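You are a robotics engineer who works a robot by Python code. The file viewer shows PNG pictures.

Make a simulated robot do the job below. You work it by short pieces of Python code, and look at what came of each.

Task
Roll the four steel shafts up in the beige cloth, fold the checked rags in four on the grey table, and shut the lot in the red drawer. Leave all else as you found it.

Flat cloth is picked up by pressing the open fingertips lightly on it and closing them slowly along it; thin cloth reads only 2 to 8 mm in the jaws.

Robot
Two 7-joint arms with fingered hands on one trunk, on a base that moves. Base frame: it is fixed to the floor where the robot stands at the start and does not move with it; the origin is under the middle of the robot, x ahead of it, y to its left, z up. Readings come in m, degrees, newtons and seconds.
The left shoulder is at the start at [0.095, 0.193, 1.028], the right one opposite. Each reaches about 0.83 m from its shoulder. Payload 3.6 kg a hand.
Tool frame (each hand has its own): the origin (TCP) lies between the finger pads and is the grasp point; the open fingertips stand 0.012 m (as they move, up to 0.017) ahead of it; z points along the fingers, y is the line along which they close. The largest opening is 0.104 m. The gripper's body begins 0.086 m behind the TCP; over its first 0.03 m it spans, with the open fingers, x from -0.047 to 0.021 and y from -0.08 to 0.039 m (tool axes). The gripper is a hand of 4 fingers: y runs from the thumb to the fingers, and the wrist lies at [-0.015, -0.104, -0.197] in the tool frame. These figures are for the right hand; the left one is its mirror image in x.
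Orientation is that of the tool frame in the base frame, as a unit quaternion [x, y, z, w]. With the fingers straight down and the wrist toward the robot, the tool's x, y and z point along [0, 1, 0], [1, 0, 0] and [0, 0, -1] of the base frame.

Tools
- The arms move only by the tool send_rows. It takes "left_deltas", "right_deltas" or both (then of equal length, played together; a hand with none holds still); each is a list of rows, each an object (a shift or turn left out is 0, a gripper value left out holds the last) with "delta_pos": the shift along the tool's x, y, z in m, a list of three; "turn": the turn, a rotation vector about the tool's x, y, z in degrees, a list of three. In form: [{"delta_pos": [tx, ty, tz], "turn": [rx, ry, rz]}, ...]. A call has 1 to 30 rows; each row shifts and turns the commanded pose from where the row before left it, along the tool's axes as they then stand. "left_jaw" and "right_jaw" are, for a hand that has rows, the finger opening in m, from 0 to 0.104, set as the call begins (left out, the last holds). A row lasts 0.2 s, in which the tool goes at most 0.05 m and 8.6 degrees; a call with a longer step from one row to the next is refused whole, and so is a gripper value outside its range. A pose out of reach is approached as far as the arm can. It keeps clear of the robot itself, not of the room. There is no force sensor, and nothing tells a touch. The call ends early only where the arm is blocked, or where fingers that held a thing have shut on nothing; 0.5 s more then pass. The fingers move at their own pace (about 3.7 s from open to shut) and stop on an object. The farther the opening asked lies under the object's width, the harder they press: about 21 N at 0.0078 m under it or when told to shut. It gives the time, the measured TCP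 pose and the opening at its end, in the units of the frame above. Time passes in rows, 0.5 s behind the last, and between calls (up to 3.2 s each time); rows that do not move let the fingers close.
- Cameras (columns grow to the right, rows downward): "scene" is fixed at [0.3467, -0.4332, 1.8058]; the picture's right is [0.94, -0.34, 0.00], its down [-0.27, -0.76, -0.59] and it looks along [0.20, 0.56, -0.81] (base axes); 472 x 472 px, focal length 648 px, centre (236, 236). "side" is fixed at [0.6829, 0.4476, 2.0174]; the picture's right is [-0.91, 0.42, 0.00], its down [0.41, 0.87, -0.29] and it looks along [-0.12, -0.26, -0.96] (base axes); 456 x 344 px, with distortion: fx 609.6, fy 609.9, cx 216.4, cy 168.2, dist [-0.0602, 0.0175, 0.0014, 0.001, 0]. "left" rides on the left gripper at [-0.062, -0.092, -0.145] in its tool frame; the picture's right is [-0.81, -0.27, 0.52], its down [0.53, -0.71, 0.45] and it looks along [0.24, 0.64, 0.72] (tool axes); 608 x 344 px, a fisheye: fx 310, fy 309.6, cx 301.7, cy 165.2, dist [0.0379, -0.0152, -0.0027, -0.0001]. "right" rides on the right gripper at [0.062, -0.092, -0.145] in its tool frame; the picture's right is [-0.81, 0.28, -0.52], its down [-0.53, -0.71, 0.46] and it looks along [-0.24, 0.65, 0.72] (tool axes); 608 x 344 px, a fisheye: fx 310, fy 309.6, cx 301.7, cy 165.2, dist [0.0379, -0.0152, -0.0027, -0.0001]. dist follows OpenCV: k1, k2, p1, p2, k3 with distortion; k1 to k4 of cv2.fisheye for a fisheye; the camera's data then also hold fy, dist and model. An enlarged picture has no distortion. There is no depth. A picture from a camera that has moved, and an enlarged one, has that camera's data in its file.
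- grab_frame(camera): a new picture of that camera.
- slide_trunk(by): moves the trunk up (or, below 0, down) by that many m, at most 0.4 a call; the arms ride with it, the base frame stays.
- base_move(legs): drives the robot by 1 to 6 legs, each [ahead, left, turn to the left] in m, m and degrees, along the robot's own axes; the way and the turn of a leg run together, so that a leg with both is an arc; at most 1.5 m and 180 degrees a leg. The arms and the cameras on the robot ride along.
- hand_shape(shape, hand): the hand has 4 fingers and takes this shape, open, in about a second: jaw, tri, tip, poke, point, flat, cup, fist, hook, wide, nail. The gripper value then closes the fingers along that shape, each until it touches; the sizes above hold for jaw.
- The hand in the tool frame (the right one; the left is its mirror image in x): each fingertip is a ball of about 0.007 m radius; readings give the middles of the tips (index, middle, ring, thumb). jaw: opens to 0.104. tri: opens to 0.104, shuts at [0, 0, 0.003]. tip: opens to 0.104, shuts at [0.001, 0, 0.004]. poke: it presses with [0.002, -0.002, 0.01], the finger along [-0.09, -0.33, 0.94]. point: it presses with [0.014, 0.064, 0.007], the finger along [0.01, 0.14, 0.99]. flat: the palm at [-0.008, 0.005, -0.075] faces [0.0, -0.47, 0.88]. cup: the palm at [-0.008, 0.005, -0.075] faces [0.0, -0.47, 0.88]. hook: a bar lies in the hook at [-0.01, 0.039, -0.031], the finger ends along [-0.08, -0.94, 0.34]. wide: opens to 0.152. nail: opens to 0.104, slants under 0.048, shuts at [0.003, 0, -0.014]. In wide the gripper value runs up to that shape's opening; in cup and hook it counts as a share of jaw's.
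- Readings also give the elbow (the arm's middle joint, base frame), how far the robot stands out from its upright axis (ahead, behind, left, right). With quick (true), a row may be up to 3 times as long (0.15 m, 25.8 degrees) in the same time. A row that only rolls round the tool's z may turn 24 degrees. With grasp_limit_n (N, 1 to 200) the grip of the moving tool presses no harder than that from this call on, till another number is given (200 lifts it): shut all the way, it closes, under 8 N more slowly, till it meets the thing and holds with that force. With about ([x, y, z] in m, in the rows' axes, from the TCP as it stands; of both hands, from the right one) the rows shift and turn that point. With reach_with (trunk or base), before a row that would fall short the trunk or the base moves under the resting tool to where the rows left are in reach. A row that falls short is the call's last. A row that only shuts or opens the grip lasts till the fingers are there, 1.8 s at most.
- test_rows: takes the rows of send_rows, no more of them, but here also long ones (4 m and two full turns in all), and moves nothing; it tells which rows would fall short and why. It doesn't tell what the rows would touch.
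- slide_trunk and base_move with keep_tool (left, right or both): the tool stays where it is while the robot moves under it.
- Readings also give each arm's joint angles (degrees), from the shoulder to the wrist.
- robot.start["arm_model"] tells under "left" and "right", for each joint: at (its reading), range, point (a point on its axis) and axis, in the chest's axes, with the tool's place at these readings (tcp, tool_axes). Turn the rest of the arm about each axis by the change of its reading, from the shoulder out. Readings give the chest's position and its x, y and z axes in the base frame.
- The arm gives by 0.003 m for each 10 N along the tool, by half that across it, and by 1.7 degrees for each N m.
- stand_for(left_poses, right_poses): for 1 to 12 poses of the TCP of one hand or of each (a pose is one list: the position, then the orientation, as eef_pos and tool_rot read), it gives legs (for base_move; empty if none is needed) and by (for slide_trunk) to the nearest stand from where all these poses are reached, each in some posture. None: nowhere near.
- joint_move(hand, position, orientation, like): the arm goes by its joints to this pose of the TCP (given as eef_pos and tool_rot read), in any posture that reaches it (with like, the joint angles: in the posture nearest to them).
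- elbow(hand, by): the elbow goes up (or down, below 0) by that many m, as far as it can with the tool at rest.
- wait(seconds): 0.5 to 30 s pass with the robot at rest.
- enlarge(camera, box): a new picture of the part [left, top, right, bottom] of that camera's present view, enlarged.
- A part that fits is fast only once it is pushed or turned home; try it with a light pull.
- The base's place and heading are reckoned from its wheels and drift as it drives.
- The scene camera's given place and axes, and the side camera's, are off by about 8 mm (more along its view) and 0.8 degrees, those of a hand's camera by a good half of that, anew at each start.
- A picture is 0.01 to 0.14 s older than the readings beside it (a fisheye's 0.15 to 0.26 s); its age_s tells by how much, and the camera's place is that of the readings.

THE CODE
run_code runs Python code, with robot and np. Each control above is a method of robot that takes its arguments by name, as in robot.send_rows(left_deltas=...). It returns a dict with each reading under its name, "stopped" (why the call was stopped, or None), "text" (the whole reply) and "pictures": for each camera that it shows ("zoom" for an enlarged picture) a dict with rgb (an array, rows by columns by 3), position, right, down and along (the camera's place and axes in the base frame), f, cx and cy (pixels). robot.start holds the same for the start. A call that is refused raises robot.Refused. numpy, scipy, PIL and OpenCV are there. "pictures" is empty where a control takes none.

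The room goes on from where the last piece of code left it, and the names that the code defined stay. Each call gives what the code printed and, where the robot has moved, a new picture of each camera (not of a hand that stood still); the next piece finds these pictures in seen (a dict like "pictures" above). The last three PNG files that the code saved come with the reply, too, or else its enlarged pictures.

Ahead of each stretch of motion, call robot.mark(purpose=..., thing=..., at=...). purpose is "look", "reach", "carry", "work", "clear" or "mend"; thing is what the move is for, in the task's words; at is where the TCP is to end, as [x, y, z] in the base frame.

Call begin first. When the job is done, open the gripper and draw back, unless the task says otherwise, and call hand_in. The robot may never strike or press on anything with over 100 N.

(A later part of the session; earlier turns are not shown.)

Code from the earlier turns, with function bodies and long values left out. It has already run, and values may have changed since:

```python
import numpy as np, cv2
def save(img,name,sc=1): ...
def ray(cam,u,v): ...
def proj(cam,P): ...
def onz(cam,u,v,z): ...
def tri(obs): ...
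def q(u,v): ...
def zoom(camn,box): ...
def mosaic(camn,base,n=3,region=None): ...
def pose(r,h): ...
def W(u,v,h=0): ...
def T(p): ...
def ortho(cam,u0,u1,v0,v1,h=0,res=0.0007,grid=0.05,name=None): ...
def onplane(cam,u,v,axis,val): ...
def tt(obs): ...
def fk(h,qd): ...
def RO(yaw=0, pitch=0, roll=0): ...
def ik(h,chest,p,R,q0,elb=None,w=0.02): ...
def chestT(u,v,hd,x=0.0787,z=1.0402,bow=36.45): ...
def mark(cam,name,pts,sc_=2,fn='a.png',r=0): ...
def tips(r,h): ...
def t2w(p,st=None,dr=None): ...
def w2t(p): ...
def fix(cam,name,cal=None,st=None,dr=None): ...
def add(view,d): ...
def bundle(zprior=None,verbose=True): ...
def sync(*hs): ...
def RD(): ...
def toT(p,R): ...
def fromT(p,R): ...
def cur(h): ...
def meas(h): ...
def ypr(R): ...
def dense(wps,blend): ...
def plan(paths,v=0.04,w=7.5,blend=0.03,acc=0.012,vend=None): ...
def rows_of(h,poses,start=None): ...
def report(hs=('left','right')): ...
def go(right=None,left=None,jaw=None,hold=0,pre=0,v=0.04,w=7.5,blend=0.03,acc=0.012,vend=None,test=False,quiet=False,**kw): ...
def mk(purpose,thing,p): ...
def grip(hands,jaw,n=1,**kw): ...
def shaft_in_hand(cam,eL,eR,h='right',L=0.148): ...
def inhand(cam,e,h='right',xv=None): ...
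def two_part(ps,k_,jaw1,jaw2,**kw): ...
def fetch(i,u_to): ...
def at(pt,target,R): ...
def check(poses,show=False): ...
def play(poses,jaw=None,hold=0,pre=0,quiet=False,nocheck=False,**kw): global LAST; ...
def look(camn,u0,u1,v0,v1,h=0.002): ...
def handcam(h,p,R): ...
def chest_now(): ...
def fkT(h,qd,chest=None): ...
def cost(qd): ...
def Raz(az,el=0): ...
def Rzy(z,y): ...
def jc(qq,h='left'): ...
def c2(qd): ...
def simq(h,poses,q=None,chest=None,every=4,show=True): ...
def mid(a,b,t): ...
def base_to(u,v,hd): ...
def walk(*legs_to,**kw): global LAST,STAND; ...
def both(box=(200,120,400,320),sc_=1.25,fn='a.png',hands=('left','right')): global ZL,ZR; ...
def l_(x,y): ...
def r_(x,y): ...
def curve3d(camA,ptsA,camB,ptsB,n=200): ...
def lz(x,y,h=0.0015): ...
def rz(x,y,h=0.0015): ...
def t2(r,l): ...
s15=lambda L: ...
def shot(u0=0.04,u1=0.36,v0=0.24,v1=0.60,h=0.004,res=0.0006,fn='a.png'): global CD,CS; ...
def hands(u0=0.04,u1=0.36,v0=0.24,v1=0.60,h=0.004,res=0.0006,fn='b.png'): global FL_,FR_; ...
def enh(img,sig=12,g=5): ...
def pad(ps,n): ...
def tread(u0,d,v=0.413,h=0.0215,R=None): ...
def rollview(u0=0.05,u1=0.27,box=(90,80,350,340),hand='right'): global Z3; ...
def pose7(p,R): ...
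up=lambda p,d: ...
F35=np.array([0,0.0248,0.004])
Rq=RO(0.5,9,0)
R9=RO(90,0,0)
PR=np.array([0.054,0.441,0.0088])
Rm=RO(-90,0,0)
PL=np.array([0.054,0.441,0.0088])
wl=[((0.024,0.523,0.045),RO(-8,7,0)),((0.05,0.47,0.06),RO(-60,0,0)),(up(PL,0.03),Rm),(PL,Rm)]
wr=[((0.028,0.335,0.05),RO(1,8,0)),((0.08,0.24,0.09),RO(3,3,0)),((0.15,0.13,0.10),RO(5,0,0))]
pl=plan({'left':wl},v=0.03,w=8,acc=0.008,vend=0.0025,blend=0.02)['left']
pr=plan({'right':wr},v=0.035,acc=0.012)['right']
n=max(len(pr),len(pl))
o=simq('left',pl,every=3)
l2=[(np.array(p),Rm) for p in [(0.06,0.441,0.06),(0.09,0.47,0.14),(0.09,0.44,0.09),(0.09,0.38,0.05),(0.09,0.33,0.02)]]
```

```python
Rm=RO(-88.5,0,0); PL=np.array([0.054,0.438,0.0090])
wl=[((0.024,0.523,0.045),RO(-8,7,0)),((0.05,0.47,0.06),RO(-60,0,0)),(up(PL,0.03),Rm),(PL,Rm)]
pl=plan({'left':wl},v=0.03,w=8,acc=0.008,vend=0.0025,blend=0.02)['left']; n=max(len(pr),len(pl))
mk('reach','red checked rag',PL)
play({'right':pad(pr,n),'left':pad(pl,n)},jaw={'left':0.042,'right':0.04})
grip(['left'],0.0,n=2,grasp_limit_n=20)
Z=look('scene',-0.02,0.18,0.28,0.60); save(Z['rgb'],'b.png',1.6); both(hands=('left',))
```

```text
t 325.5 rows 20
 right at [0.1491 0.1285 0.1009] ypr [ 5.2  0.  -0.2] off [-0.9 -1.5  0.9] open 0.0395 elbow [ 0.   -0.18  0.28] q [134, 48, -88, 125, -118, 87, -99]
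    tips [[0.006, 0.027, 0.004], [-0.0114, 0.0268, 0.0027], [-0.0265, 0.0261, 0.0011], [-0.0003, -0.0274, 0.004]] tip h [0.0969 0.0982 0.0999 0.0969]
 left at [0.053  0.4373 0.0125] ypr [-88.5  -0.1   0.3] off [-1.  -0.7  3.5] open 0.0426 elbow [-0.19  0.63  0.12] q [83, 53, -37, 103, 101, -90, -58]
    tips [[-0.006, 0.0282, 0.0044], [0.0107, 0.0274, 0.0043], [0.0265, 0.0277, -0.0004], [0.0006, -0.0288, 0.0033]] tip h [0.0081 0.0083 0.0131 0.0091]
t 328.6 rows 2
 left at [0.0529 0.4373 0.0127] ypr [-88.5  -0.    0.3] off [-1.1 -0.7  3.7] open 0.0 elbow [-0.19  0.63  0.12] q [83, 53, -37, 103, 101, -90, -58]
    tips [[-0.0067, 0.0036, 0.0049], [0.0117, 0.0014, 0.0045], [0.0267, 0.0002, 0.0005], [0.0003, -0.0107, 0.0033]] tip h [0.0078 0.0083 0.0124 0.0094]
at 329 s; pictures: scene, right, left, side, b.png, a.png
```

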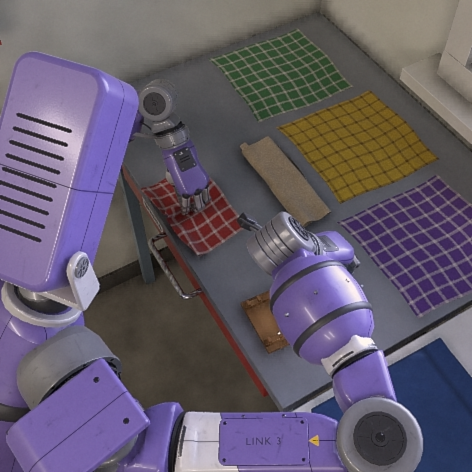

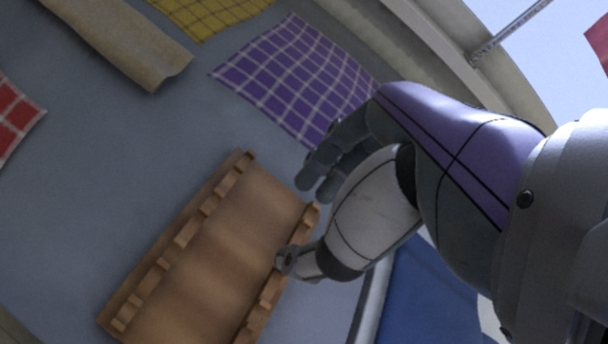

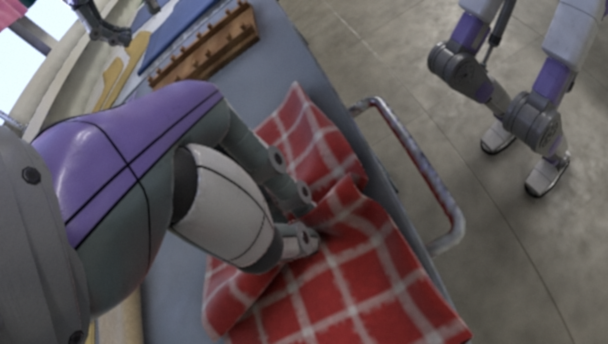

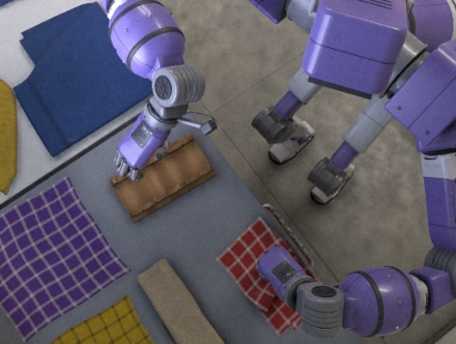

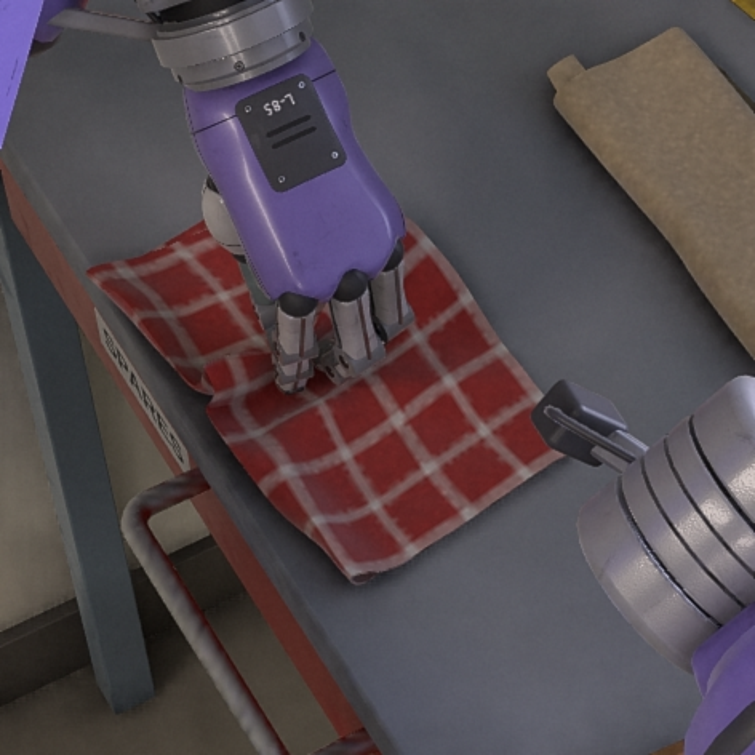

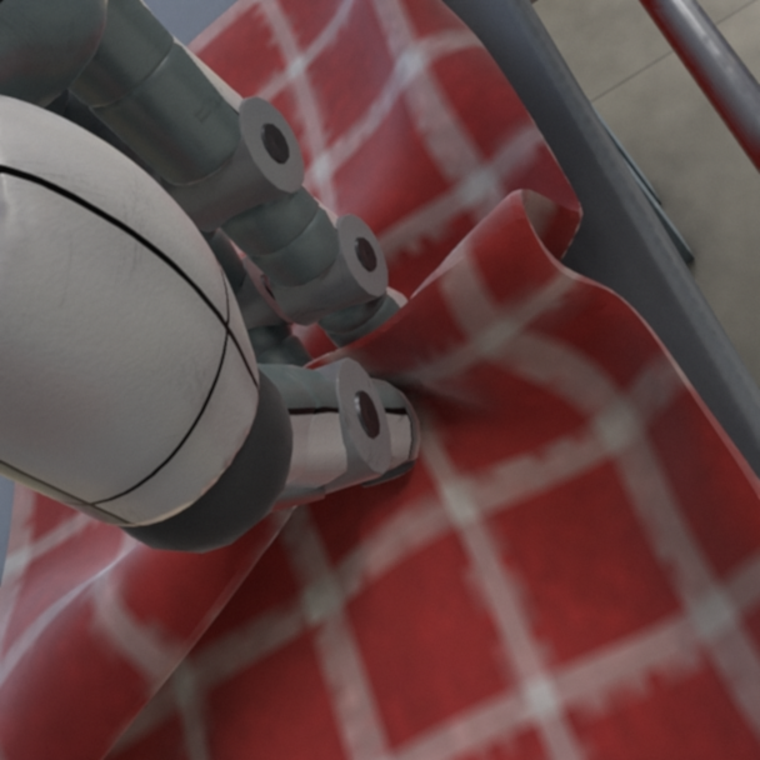

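```python
TL=np.array([0.09,0.475,0.15])
mk('work','red checked rag',TL)
go(left=[(up(PL,0.06),Rm),((0.07,0.45,0.13),Rm),(TL,Rm)],v=0.02,acc=0.006,blend=0.03)
Z=fix(zoom('scene',[130,110,290,270]),'scene'); save(Z['rgb'],'b.png',1.6)
Z2=fix(zoom('right',[0,0,200,200]),'right'); save(Z2['rgb'],'c.png',1.2)
both(box=(60,20,400,344),hands=('left',))
```

```text
t 331.5 rows 12
 left at [0.089  0.4744 0.1499] ypr [-88.5  -0.    0.2] off [-1.  -0.6 -0.1] open 0.0 elbow [-0.14  0.63  0.2 ] q [108, 50, -42, 86, 110, -105, -56]
    tips [[-0.0067, 0.0036, 0.0049], [0.0082, 0.0012, 0.0038], [0.0267, 0.0002, 0.0005], [-0.0015, -0.0098, 0.0034]] tip h [0.145  0.1461 0.1495 0.1465]
at 332 s; pictures: scene, left, side, b.png, c.png, a.png
```

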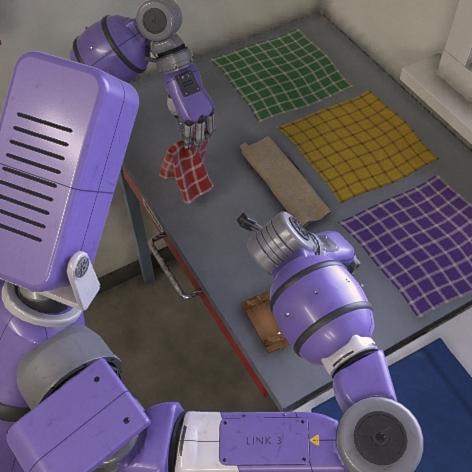

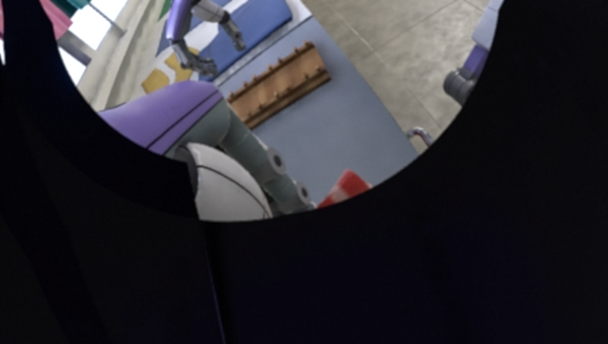

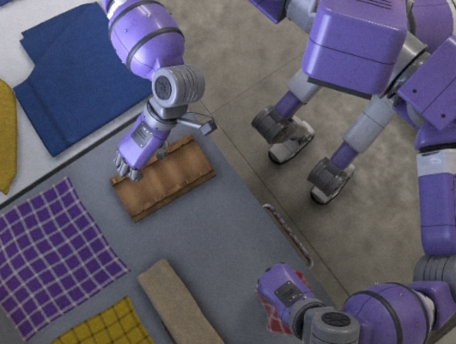

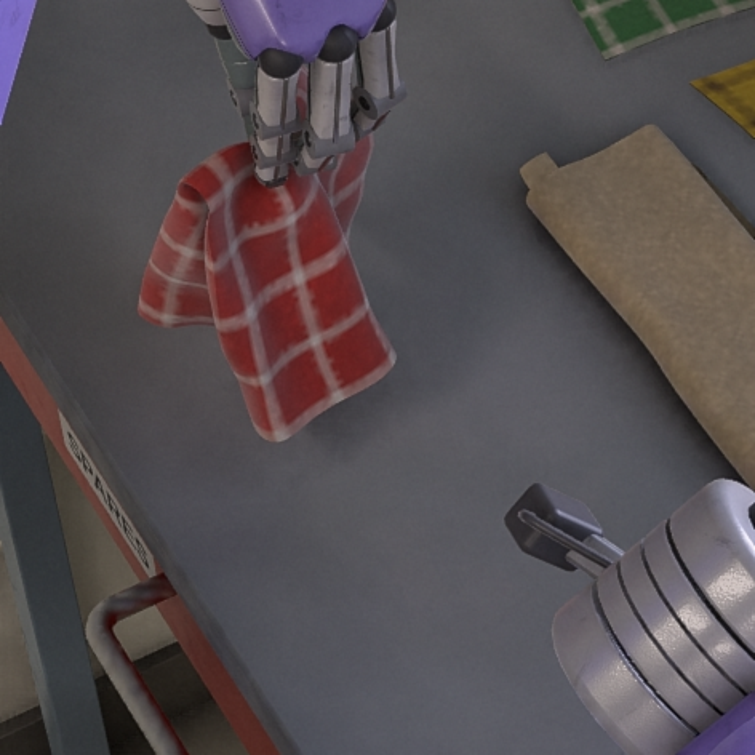

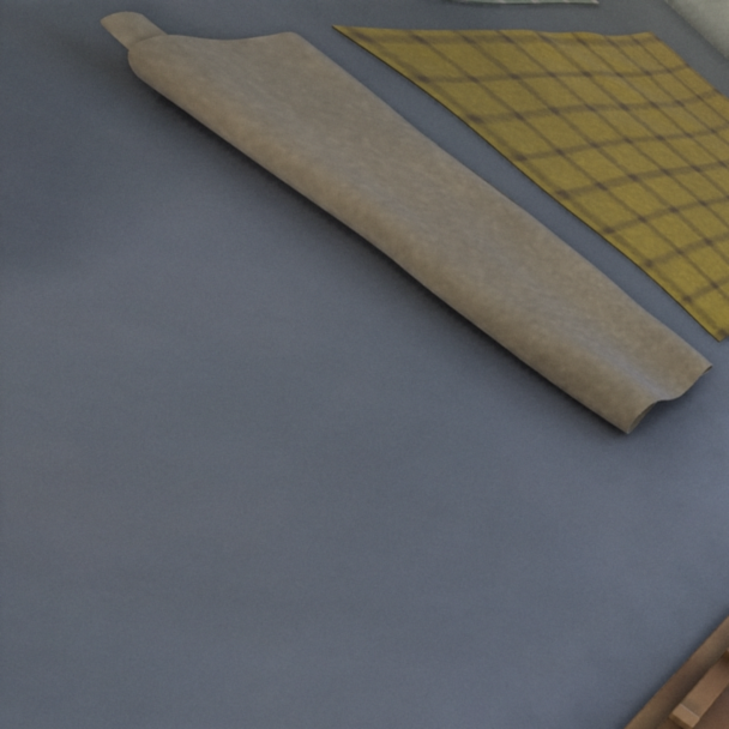

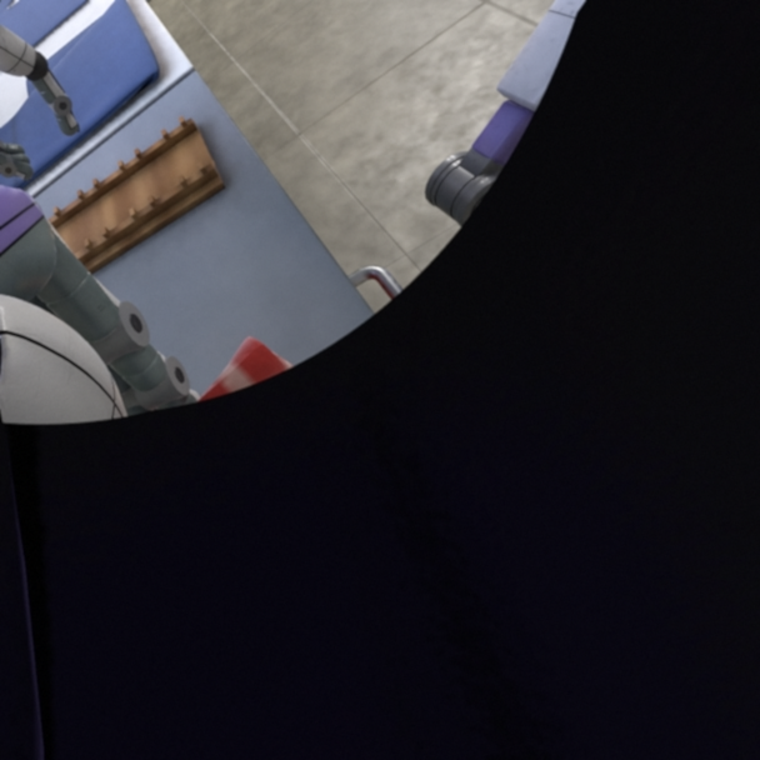

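```python
Z2=fix(zoom('side',[235,250,335,344]),'side'); save(Z2['rgb'],'a.png',2)
Z3=fix(zoom('scene',[150,125,230,205]),'scene'); save(enh(Z3['rgb'],25,1.6),'b.png',2)
print(T(Z2['position']),T(Z3['position']))
```

```text
[0.2329 0.503  1.2387] [-0.2463 -0.3142  1.022 ]
at 332 s; pictures: a.png, b.png
```

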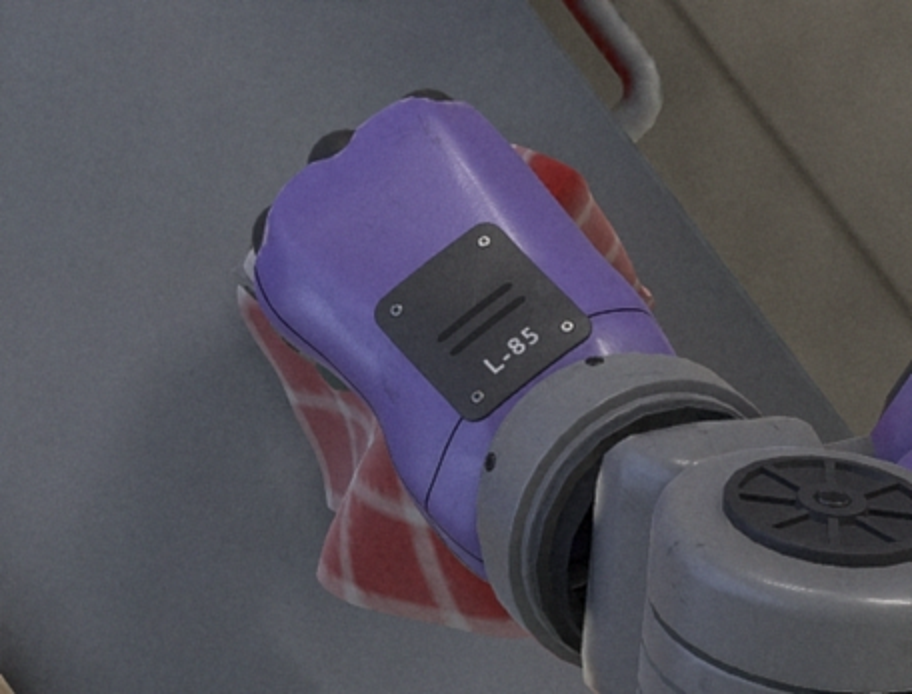

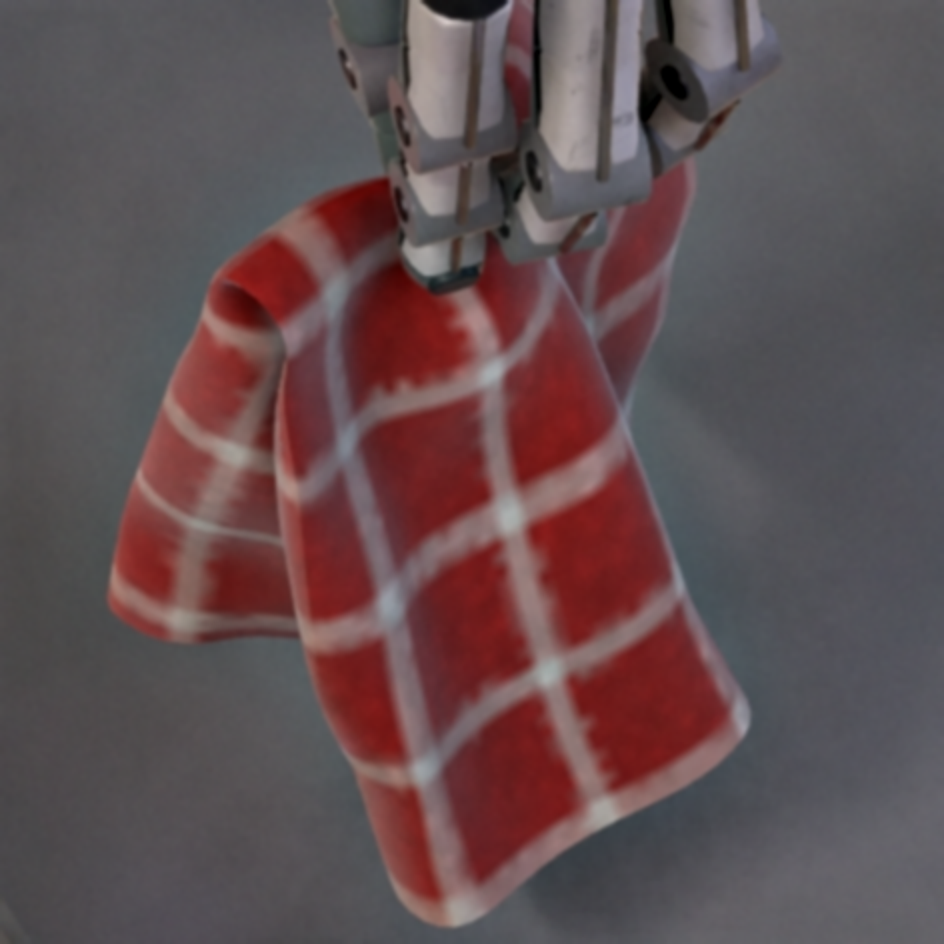

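```python
Rd=RO(-52,0,0)
wl=[((0.12,0.535,0.135),Rd),((0.125,0.50,0.092),Rd),((0.125,0.43,0.052),RO(-52,6,0)),((0.125,0.36,0.026),RO(-52,14,0))]
mk('work','red checked rag',wl[-1][0])
go(left=wl,v=0.018,acc=0.006,blend=0.025)
Z=look('scene',0.0,0.22,0.28,0.56); save(Z['rgb'],'b.png',1.8); both(box=(60,20,400,344),hands=('left',)); Z2=look('side',0.0,0.22,0.28,0.56); save(Z2['rgb'],'c.png',1.6)
```

```text
t 336.2 rows 19
 left at [0.1242 0.3591 0.026 ] ypr [-52.   14.    0.2] off [-0.8 -0.9  0. ] open 0.0 elbow [-0.11  0.59  0.15] q [102, 39, -57, 102, 76, -87, -6]
    tips [[-0.0067, 0.0036, 0.0049], [0.0077, 0.001, 0.0044], [0.0267, 0.0002, 0.0005], [-0.0015, -0.0098, 0.0034]] tip h [0.0204 0.0215 0.0256 0.0251]
at 336 s; pictures: scene, left, side, b.png, a.png, c.png
```

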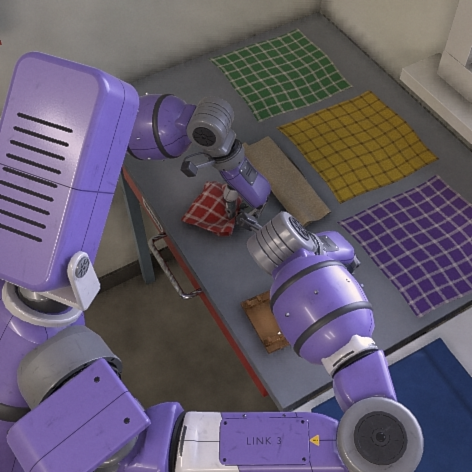

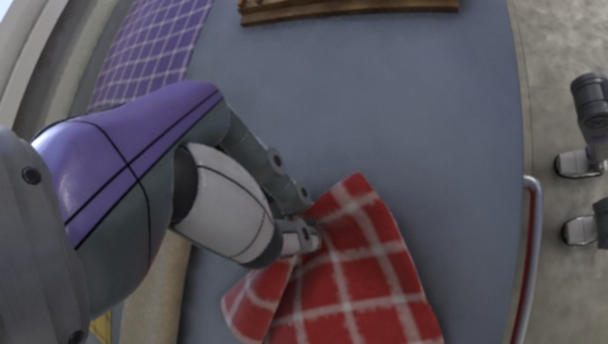

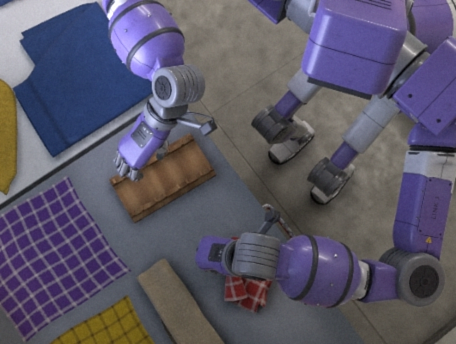

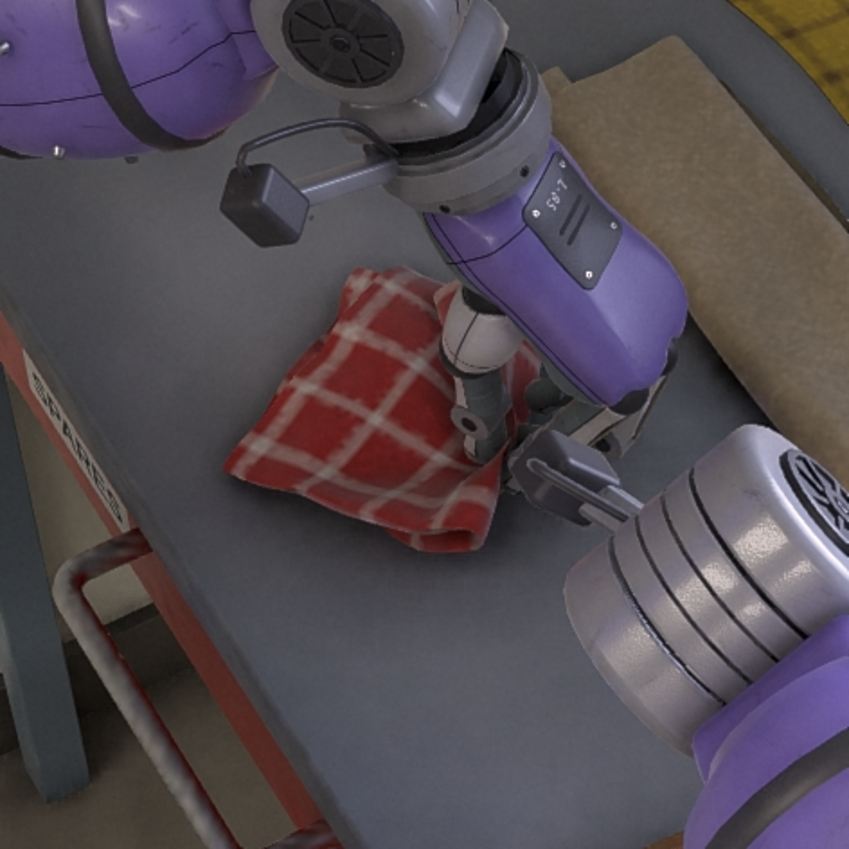

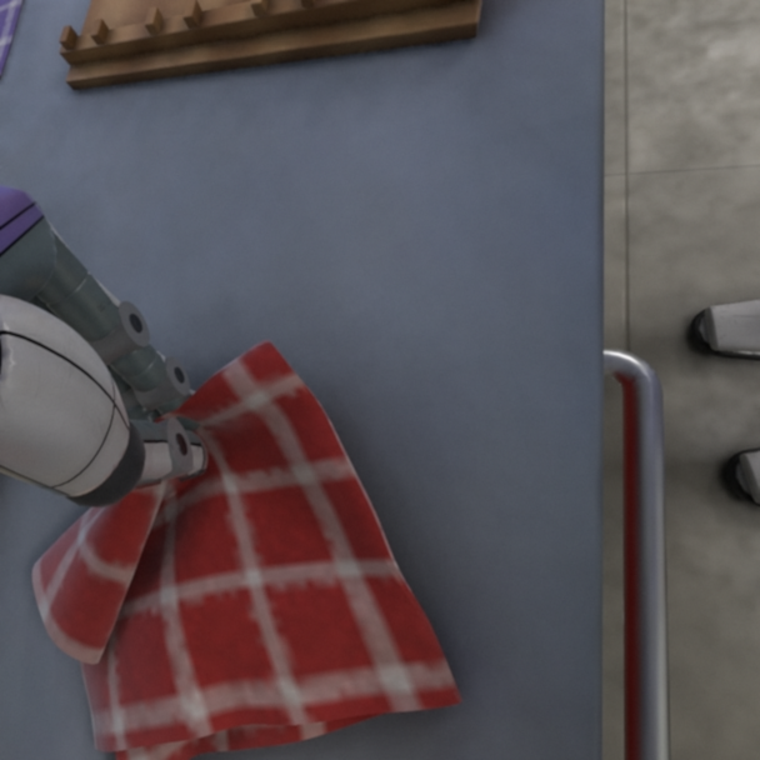

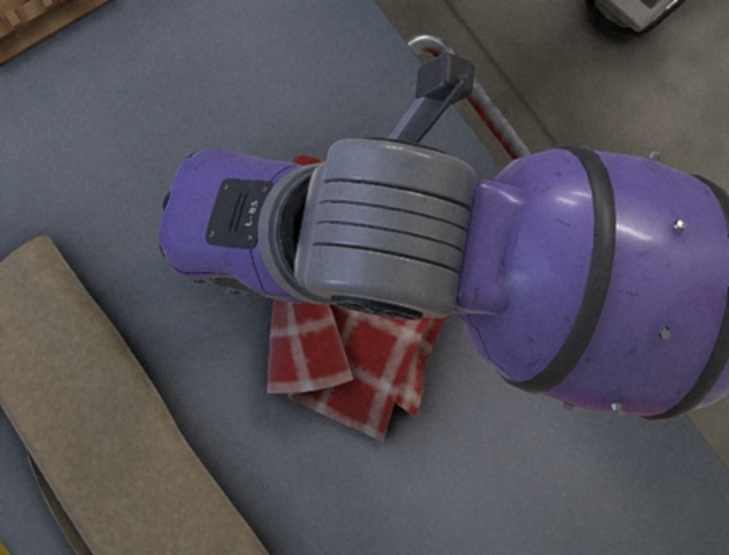

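```python
wl=[((0.128,0.354,0.026),RO(-52,12,0)),((0.135,0.345,0.075),RO(-45,4,0))]
mk('clear','red checked rag',wl[-1][0])
go(left=wl,jaw=0.04,pre=5,v=0.012,acc=0.005,blend=0.005)
Z=look('scene',0.0,0.22,0.28,0.56); save(Z['rgb'],'b.png',1.8); both(box=(100,60,380,344),hands=('left',)); Z2=look('side',0.0,0.22,0.28,0.56); save(Z2['rgb'],'c.png',1.6)
```

```text
t 339.7 rows 12
 left at [0.1339 0.3449 0.0749] ypr [-45.    3.8   0.2] off [-1.1 -0.1 -0.1] open 0.0382 elbow [-0.11  0.6   0.16] q [103, 42, -53, 107, 76, -82, 3]
    tips [[-0.0056, 0.0265, 0.004], [0.0108, 0.0273, 0.0038], [0.0277, 0.0286, 0.0006], [0.0004, -0.0271, 0.0032]] tip h [0.0691 0.0693 0.0725 0.0735]
at 340 s; pictures: scene, left, side, b.png, a.png, c.png
```

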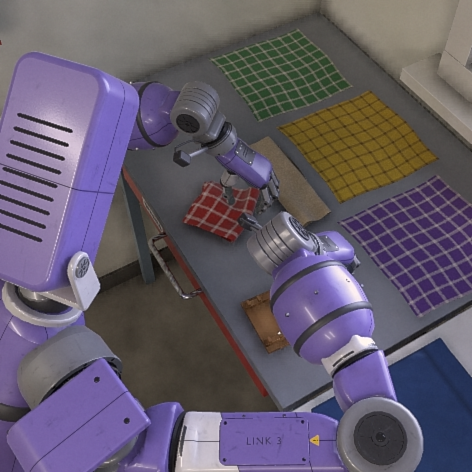

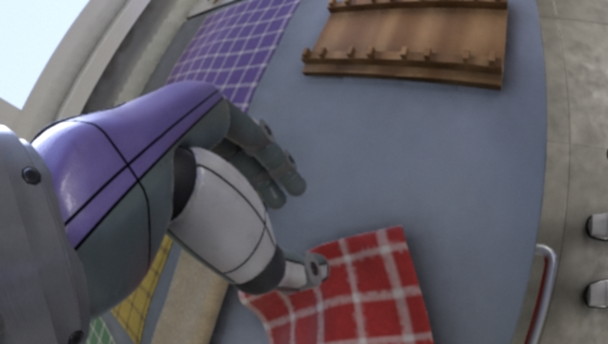

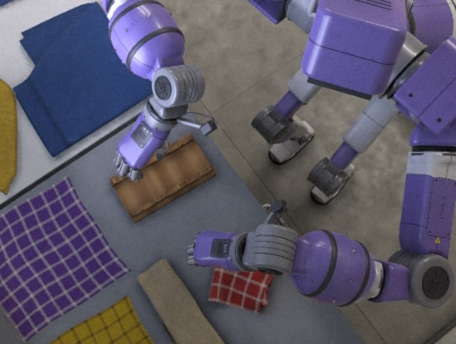

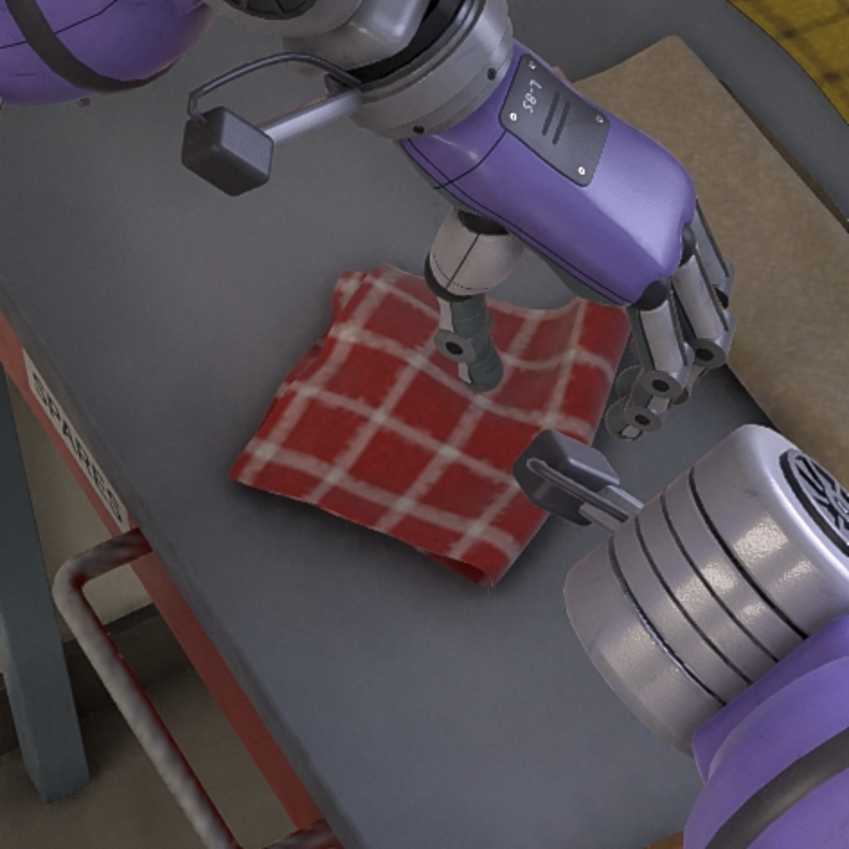

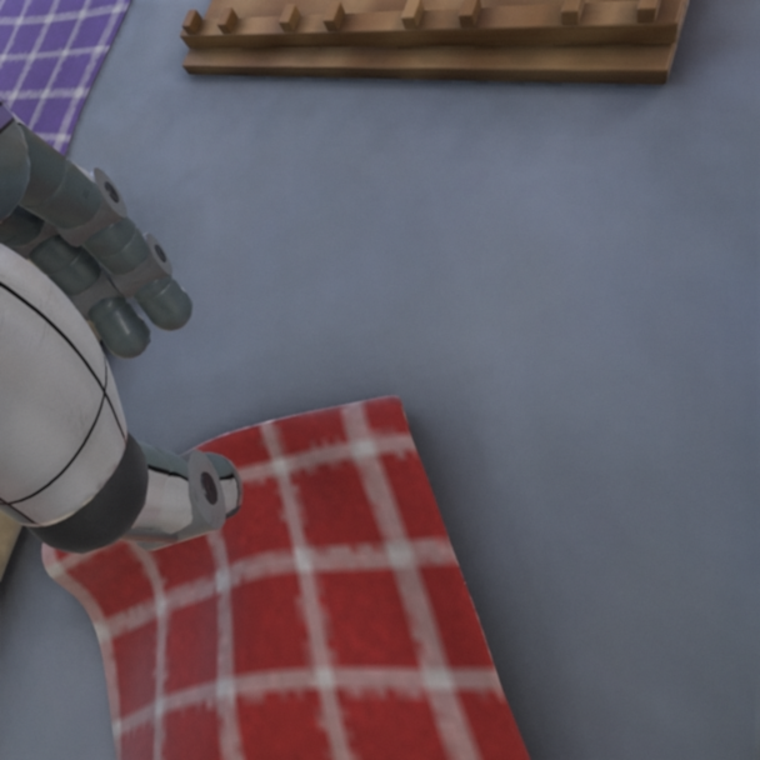

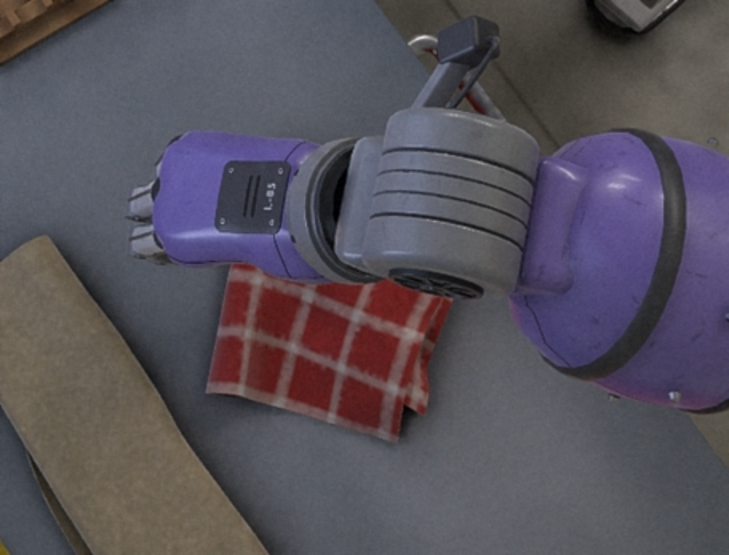

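```python
Z=look('scene',0.02,0.17,0.39,0.52); save(enh(Z['rgb'],25,1.5),'b.png',1.8); Z2=look('side',0.05,0.19,0.39,0.52); save(enh(Z2['rgb'],25,1.5),'c.png',1.8)
shot(-0.02,0.26,0.26,0.56,0.006,0.0005)
```

```text
at 340 s; pictures: b.png, c.png, a.png
```

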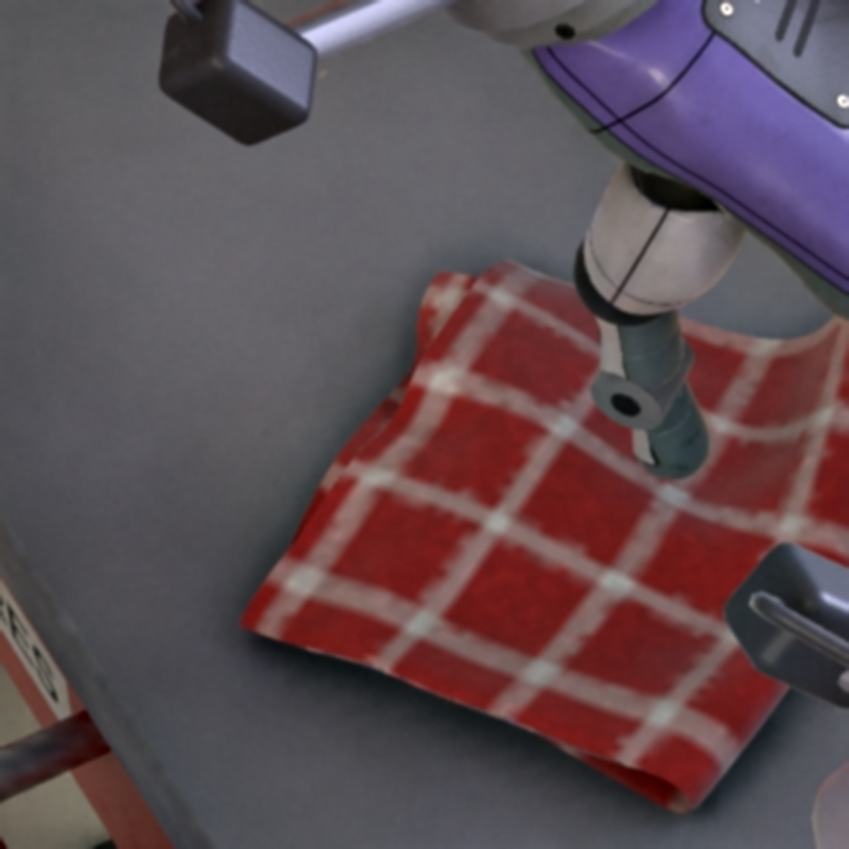

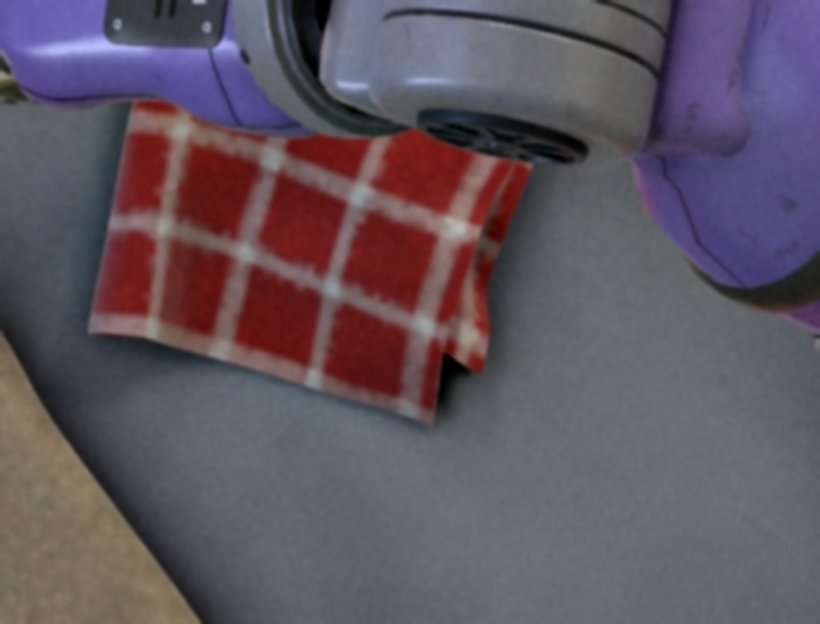

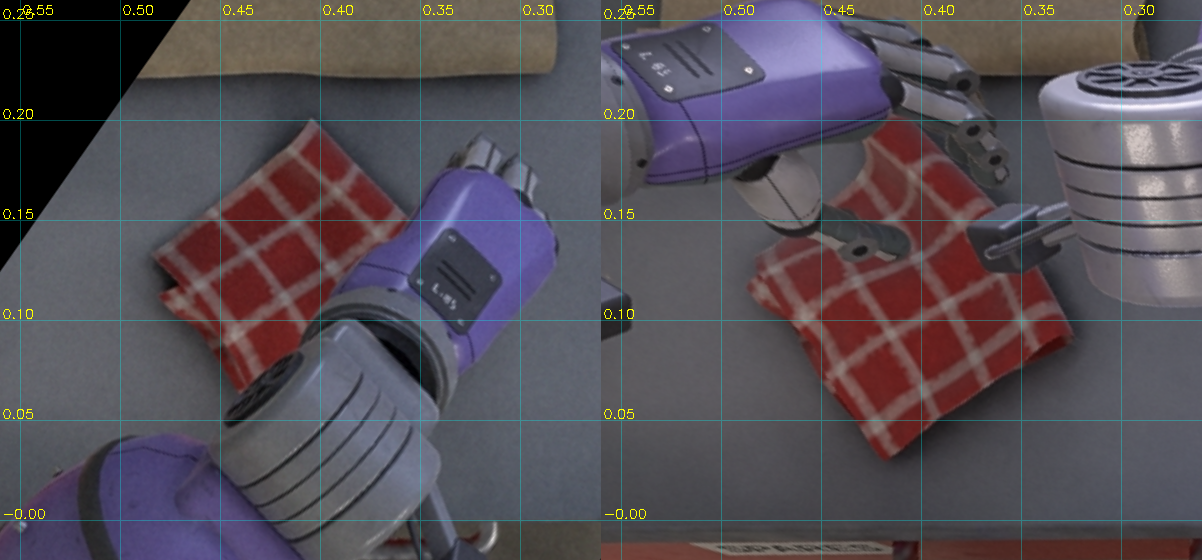

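```python
wl=[((0.14,0.45,0.085),RO(-30,0,0)),((0.15,0.585,0.06),RO(-12,0,0))]
mk('reach','green checked rag',wl[-1][0])
go(left=wl,jaw=0.10,v=0.035,acc=0.01)
FL_=fix(seen['left'],'left'); uv=proj(FL_,[W(u,v,0.005) for u in(0.02,0.2) for v in(0.32,0.49)]); print(uv)
shot(-0.02,0.26,0.26,0.56,0.006,0.0005)
Z=look('scene',0.02,0.21,0.31,0.50); save(enh(Z['rgb'],25,1.5),'b.png',1.8)
```

```text
t 342.5 rows 11
 left at [0.1491 0.5852 0.0604] ypr [-12.2  -0.3  -0.2] off [-0.9  0.2  0.4] open 0.097 elbow [-0.22  0.66  0.18] q [92, 65, -43, 96, 76, -69, 2]
    tips [[-0.006, 0.055, 0.0041], [0.0112, 0.0571, 0.0044], [0.0279, 0.0568, 0.0], [-0.0004, -0.0574, 0.0017]] tip h [0.0566 0.0563 0.0606 0.0584]
[[506.4154 251.5554]
 [411.0352 479.4113]
 [289.5863 198.6526]
 [223.1266 371.0532]]
at 342 s; pictures: scene, left, side, a.png, b.png
```

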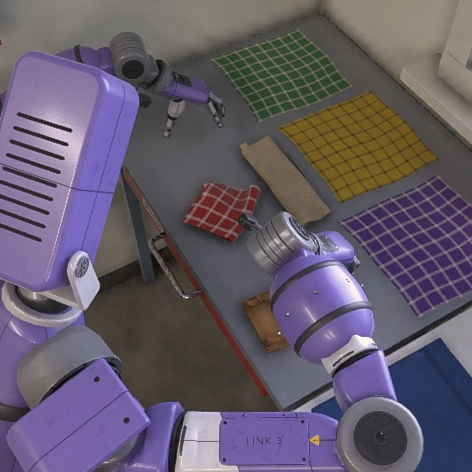

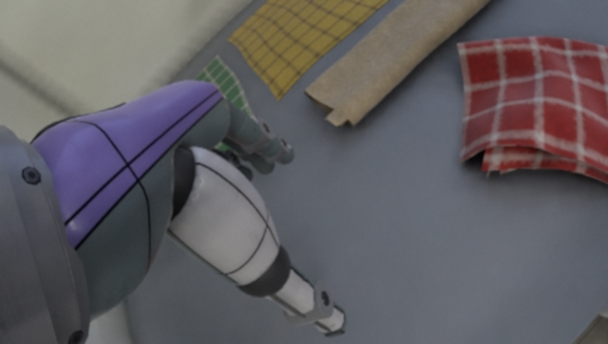

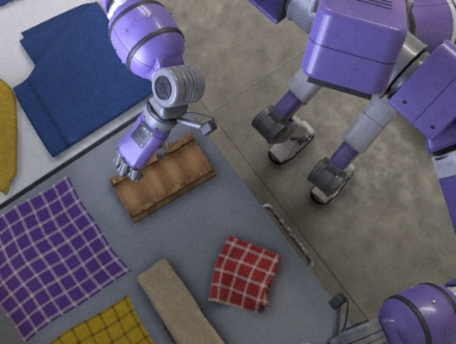

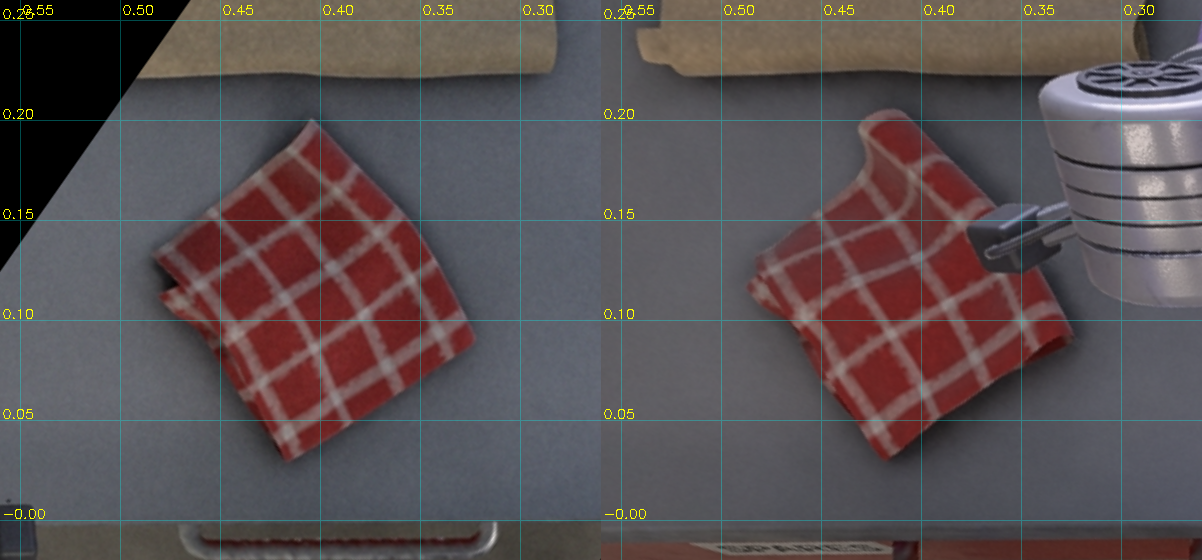

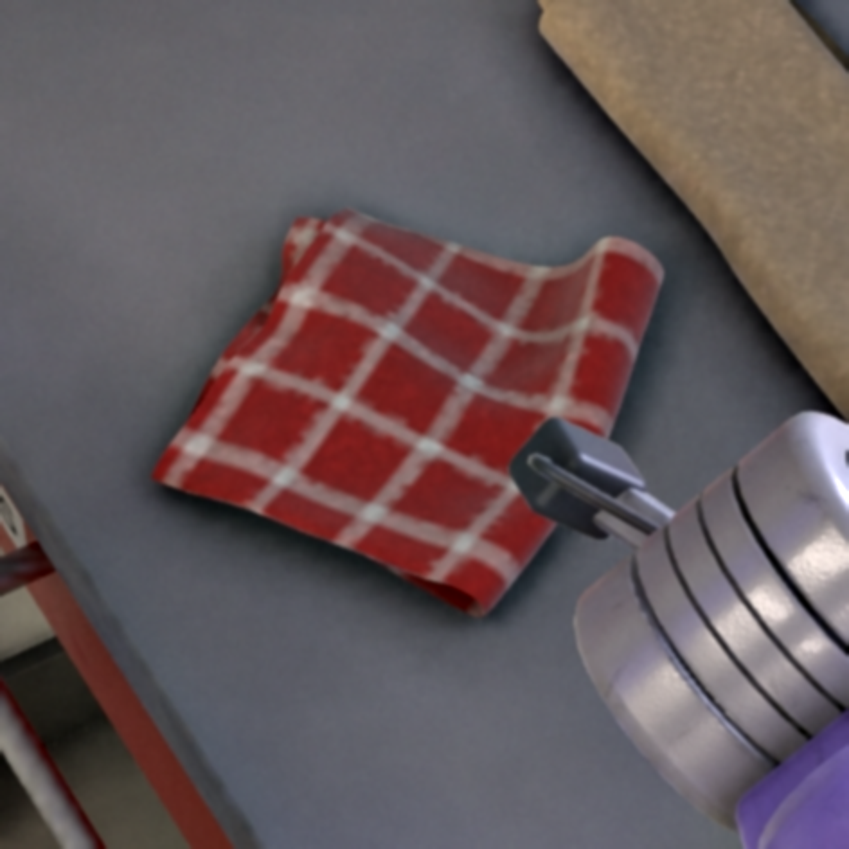

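```python
Z=zoom('left',[448,40,608,200]); save(enh(Z['rgb'],25,1.5),'a.png',1.7)
```

```text
at 342 s; pictures: a.png
```

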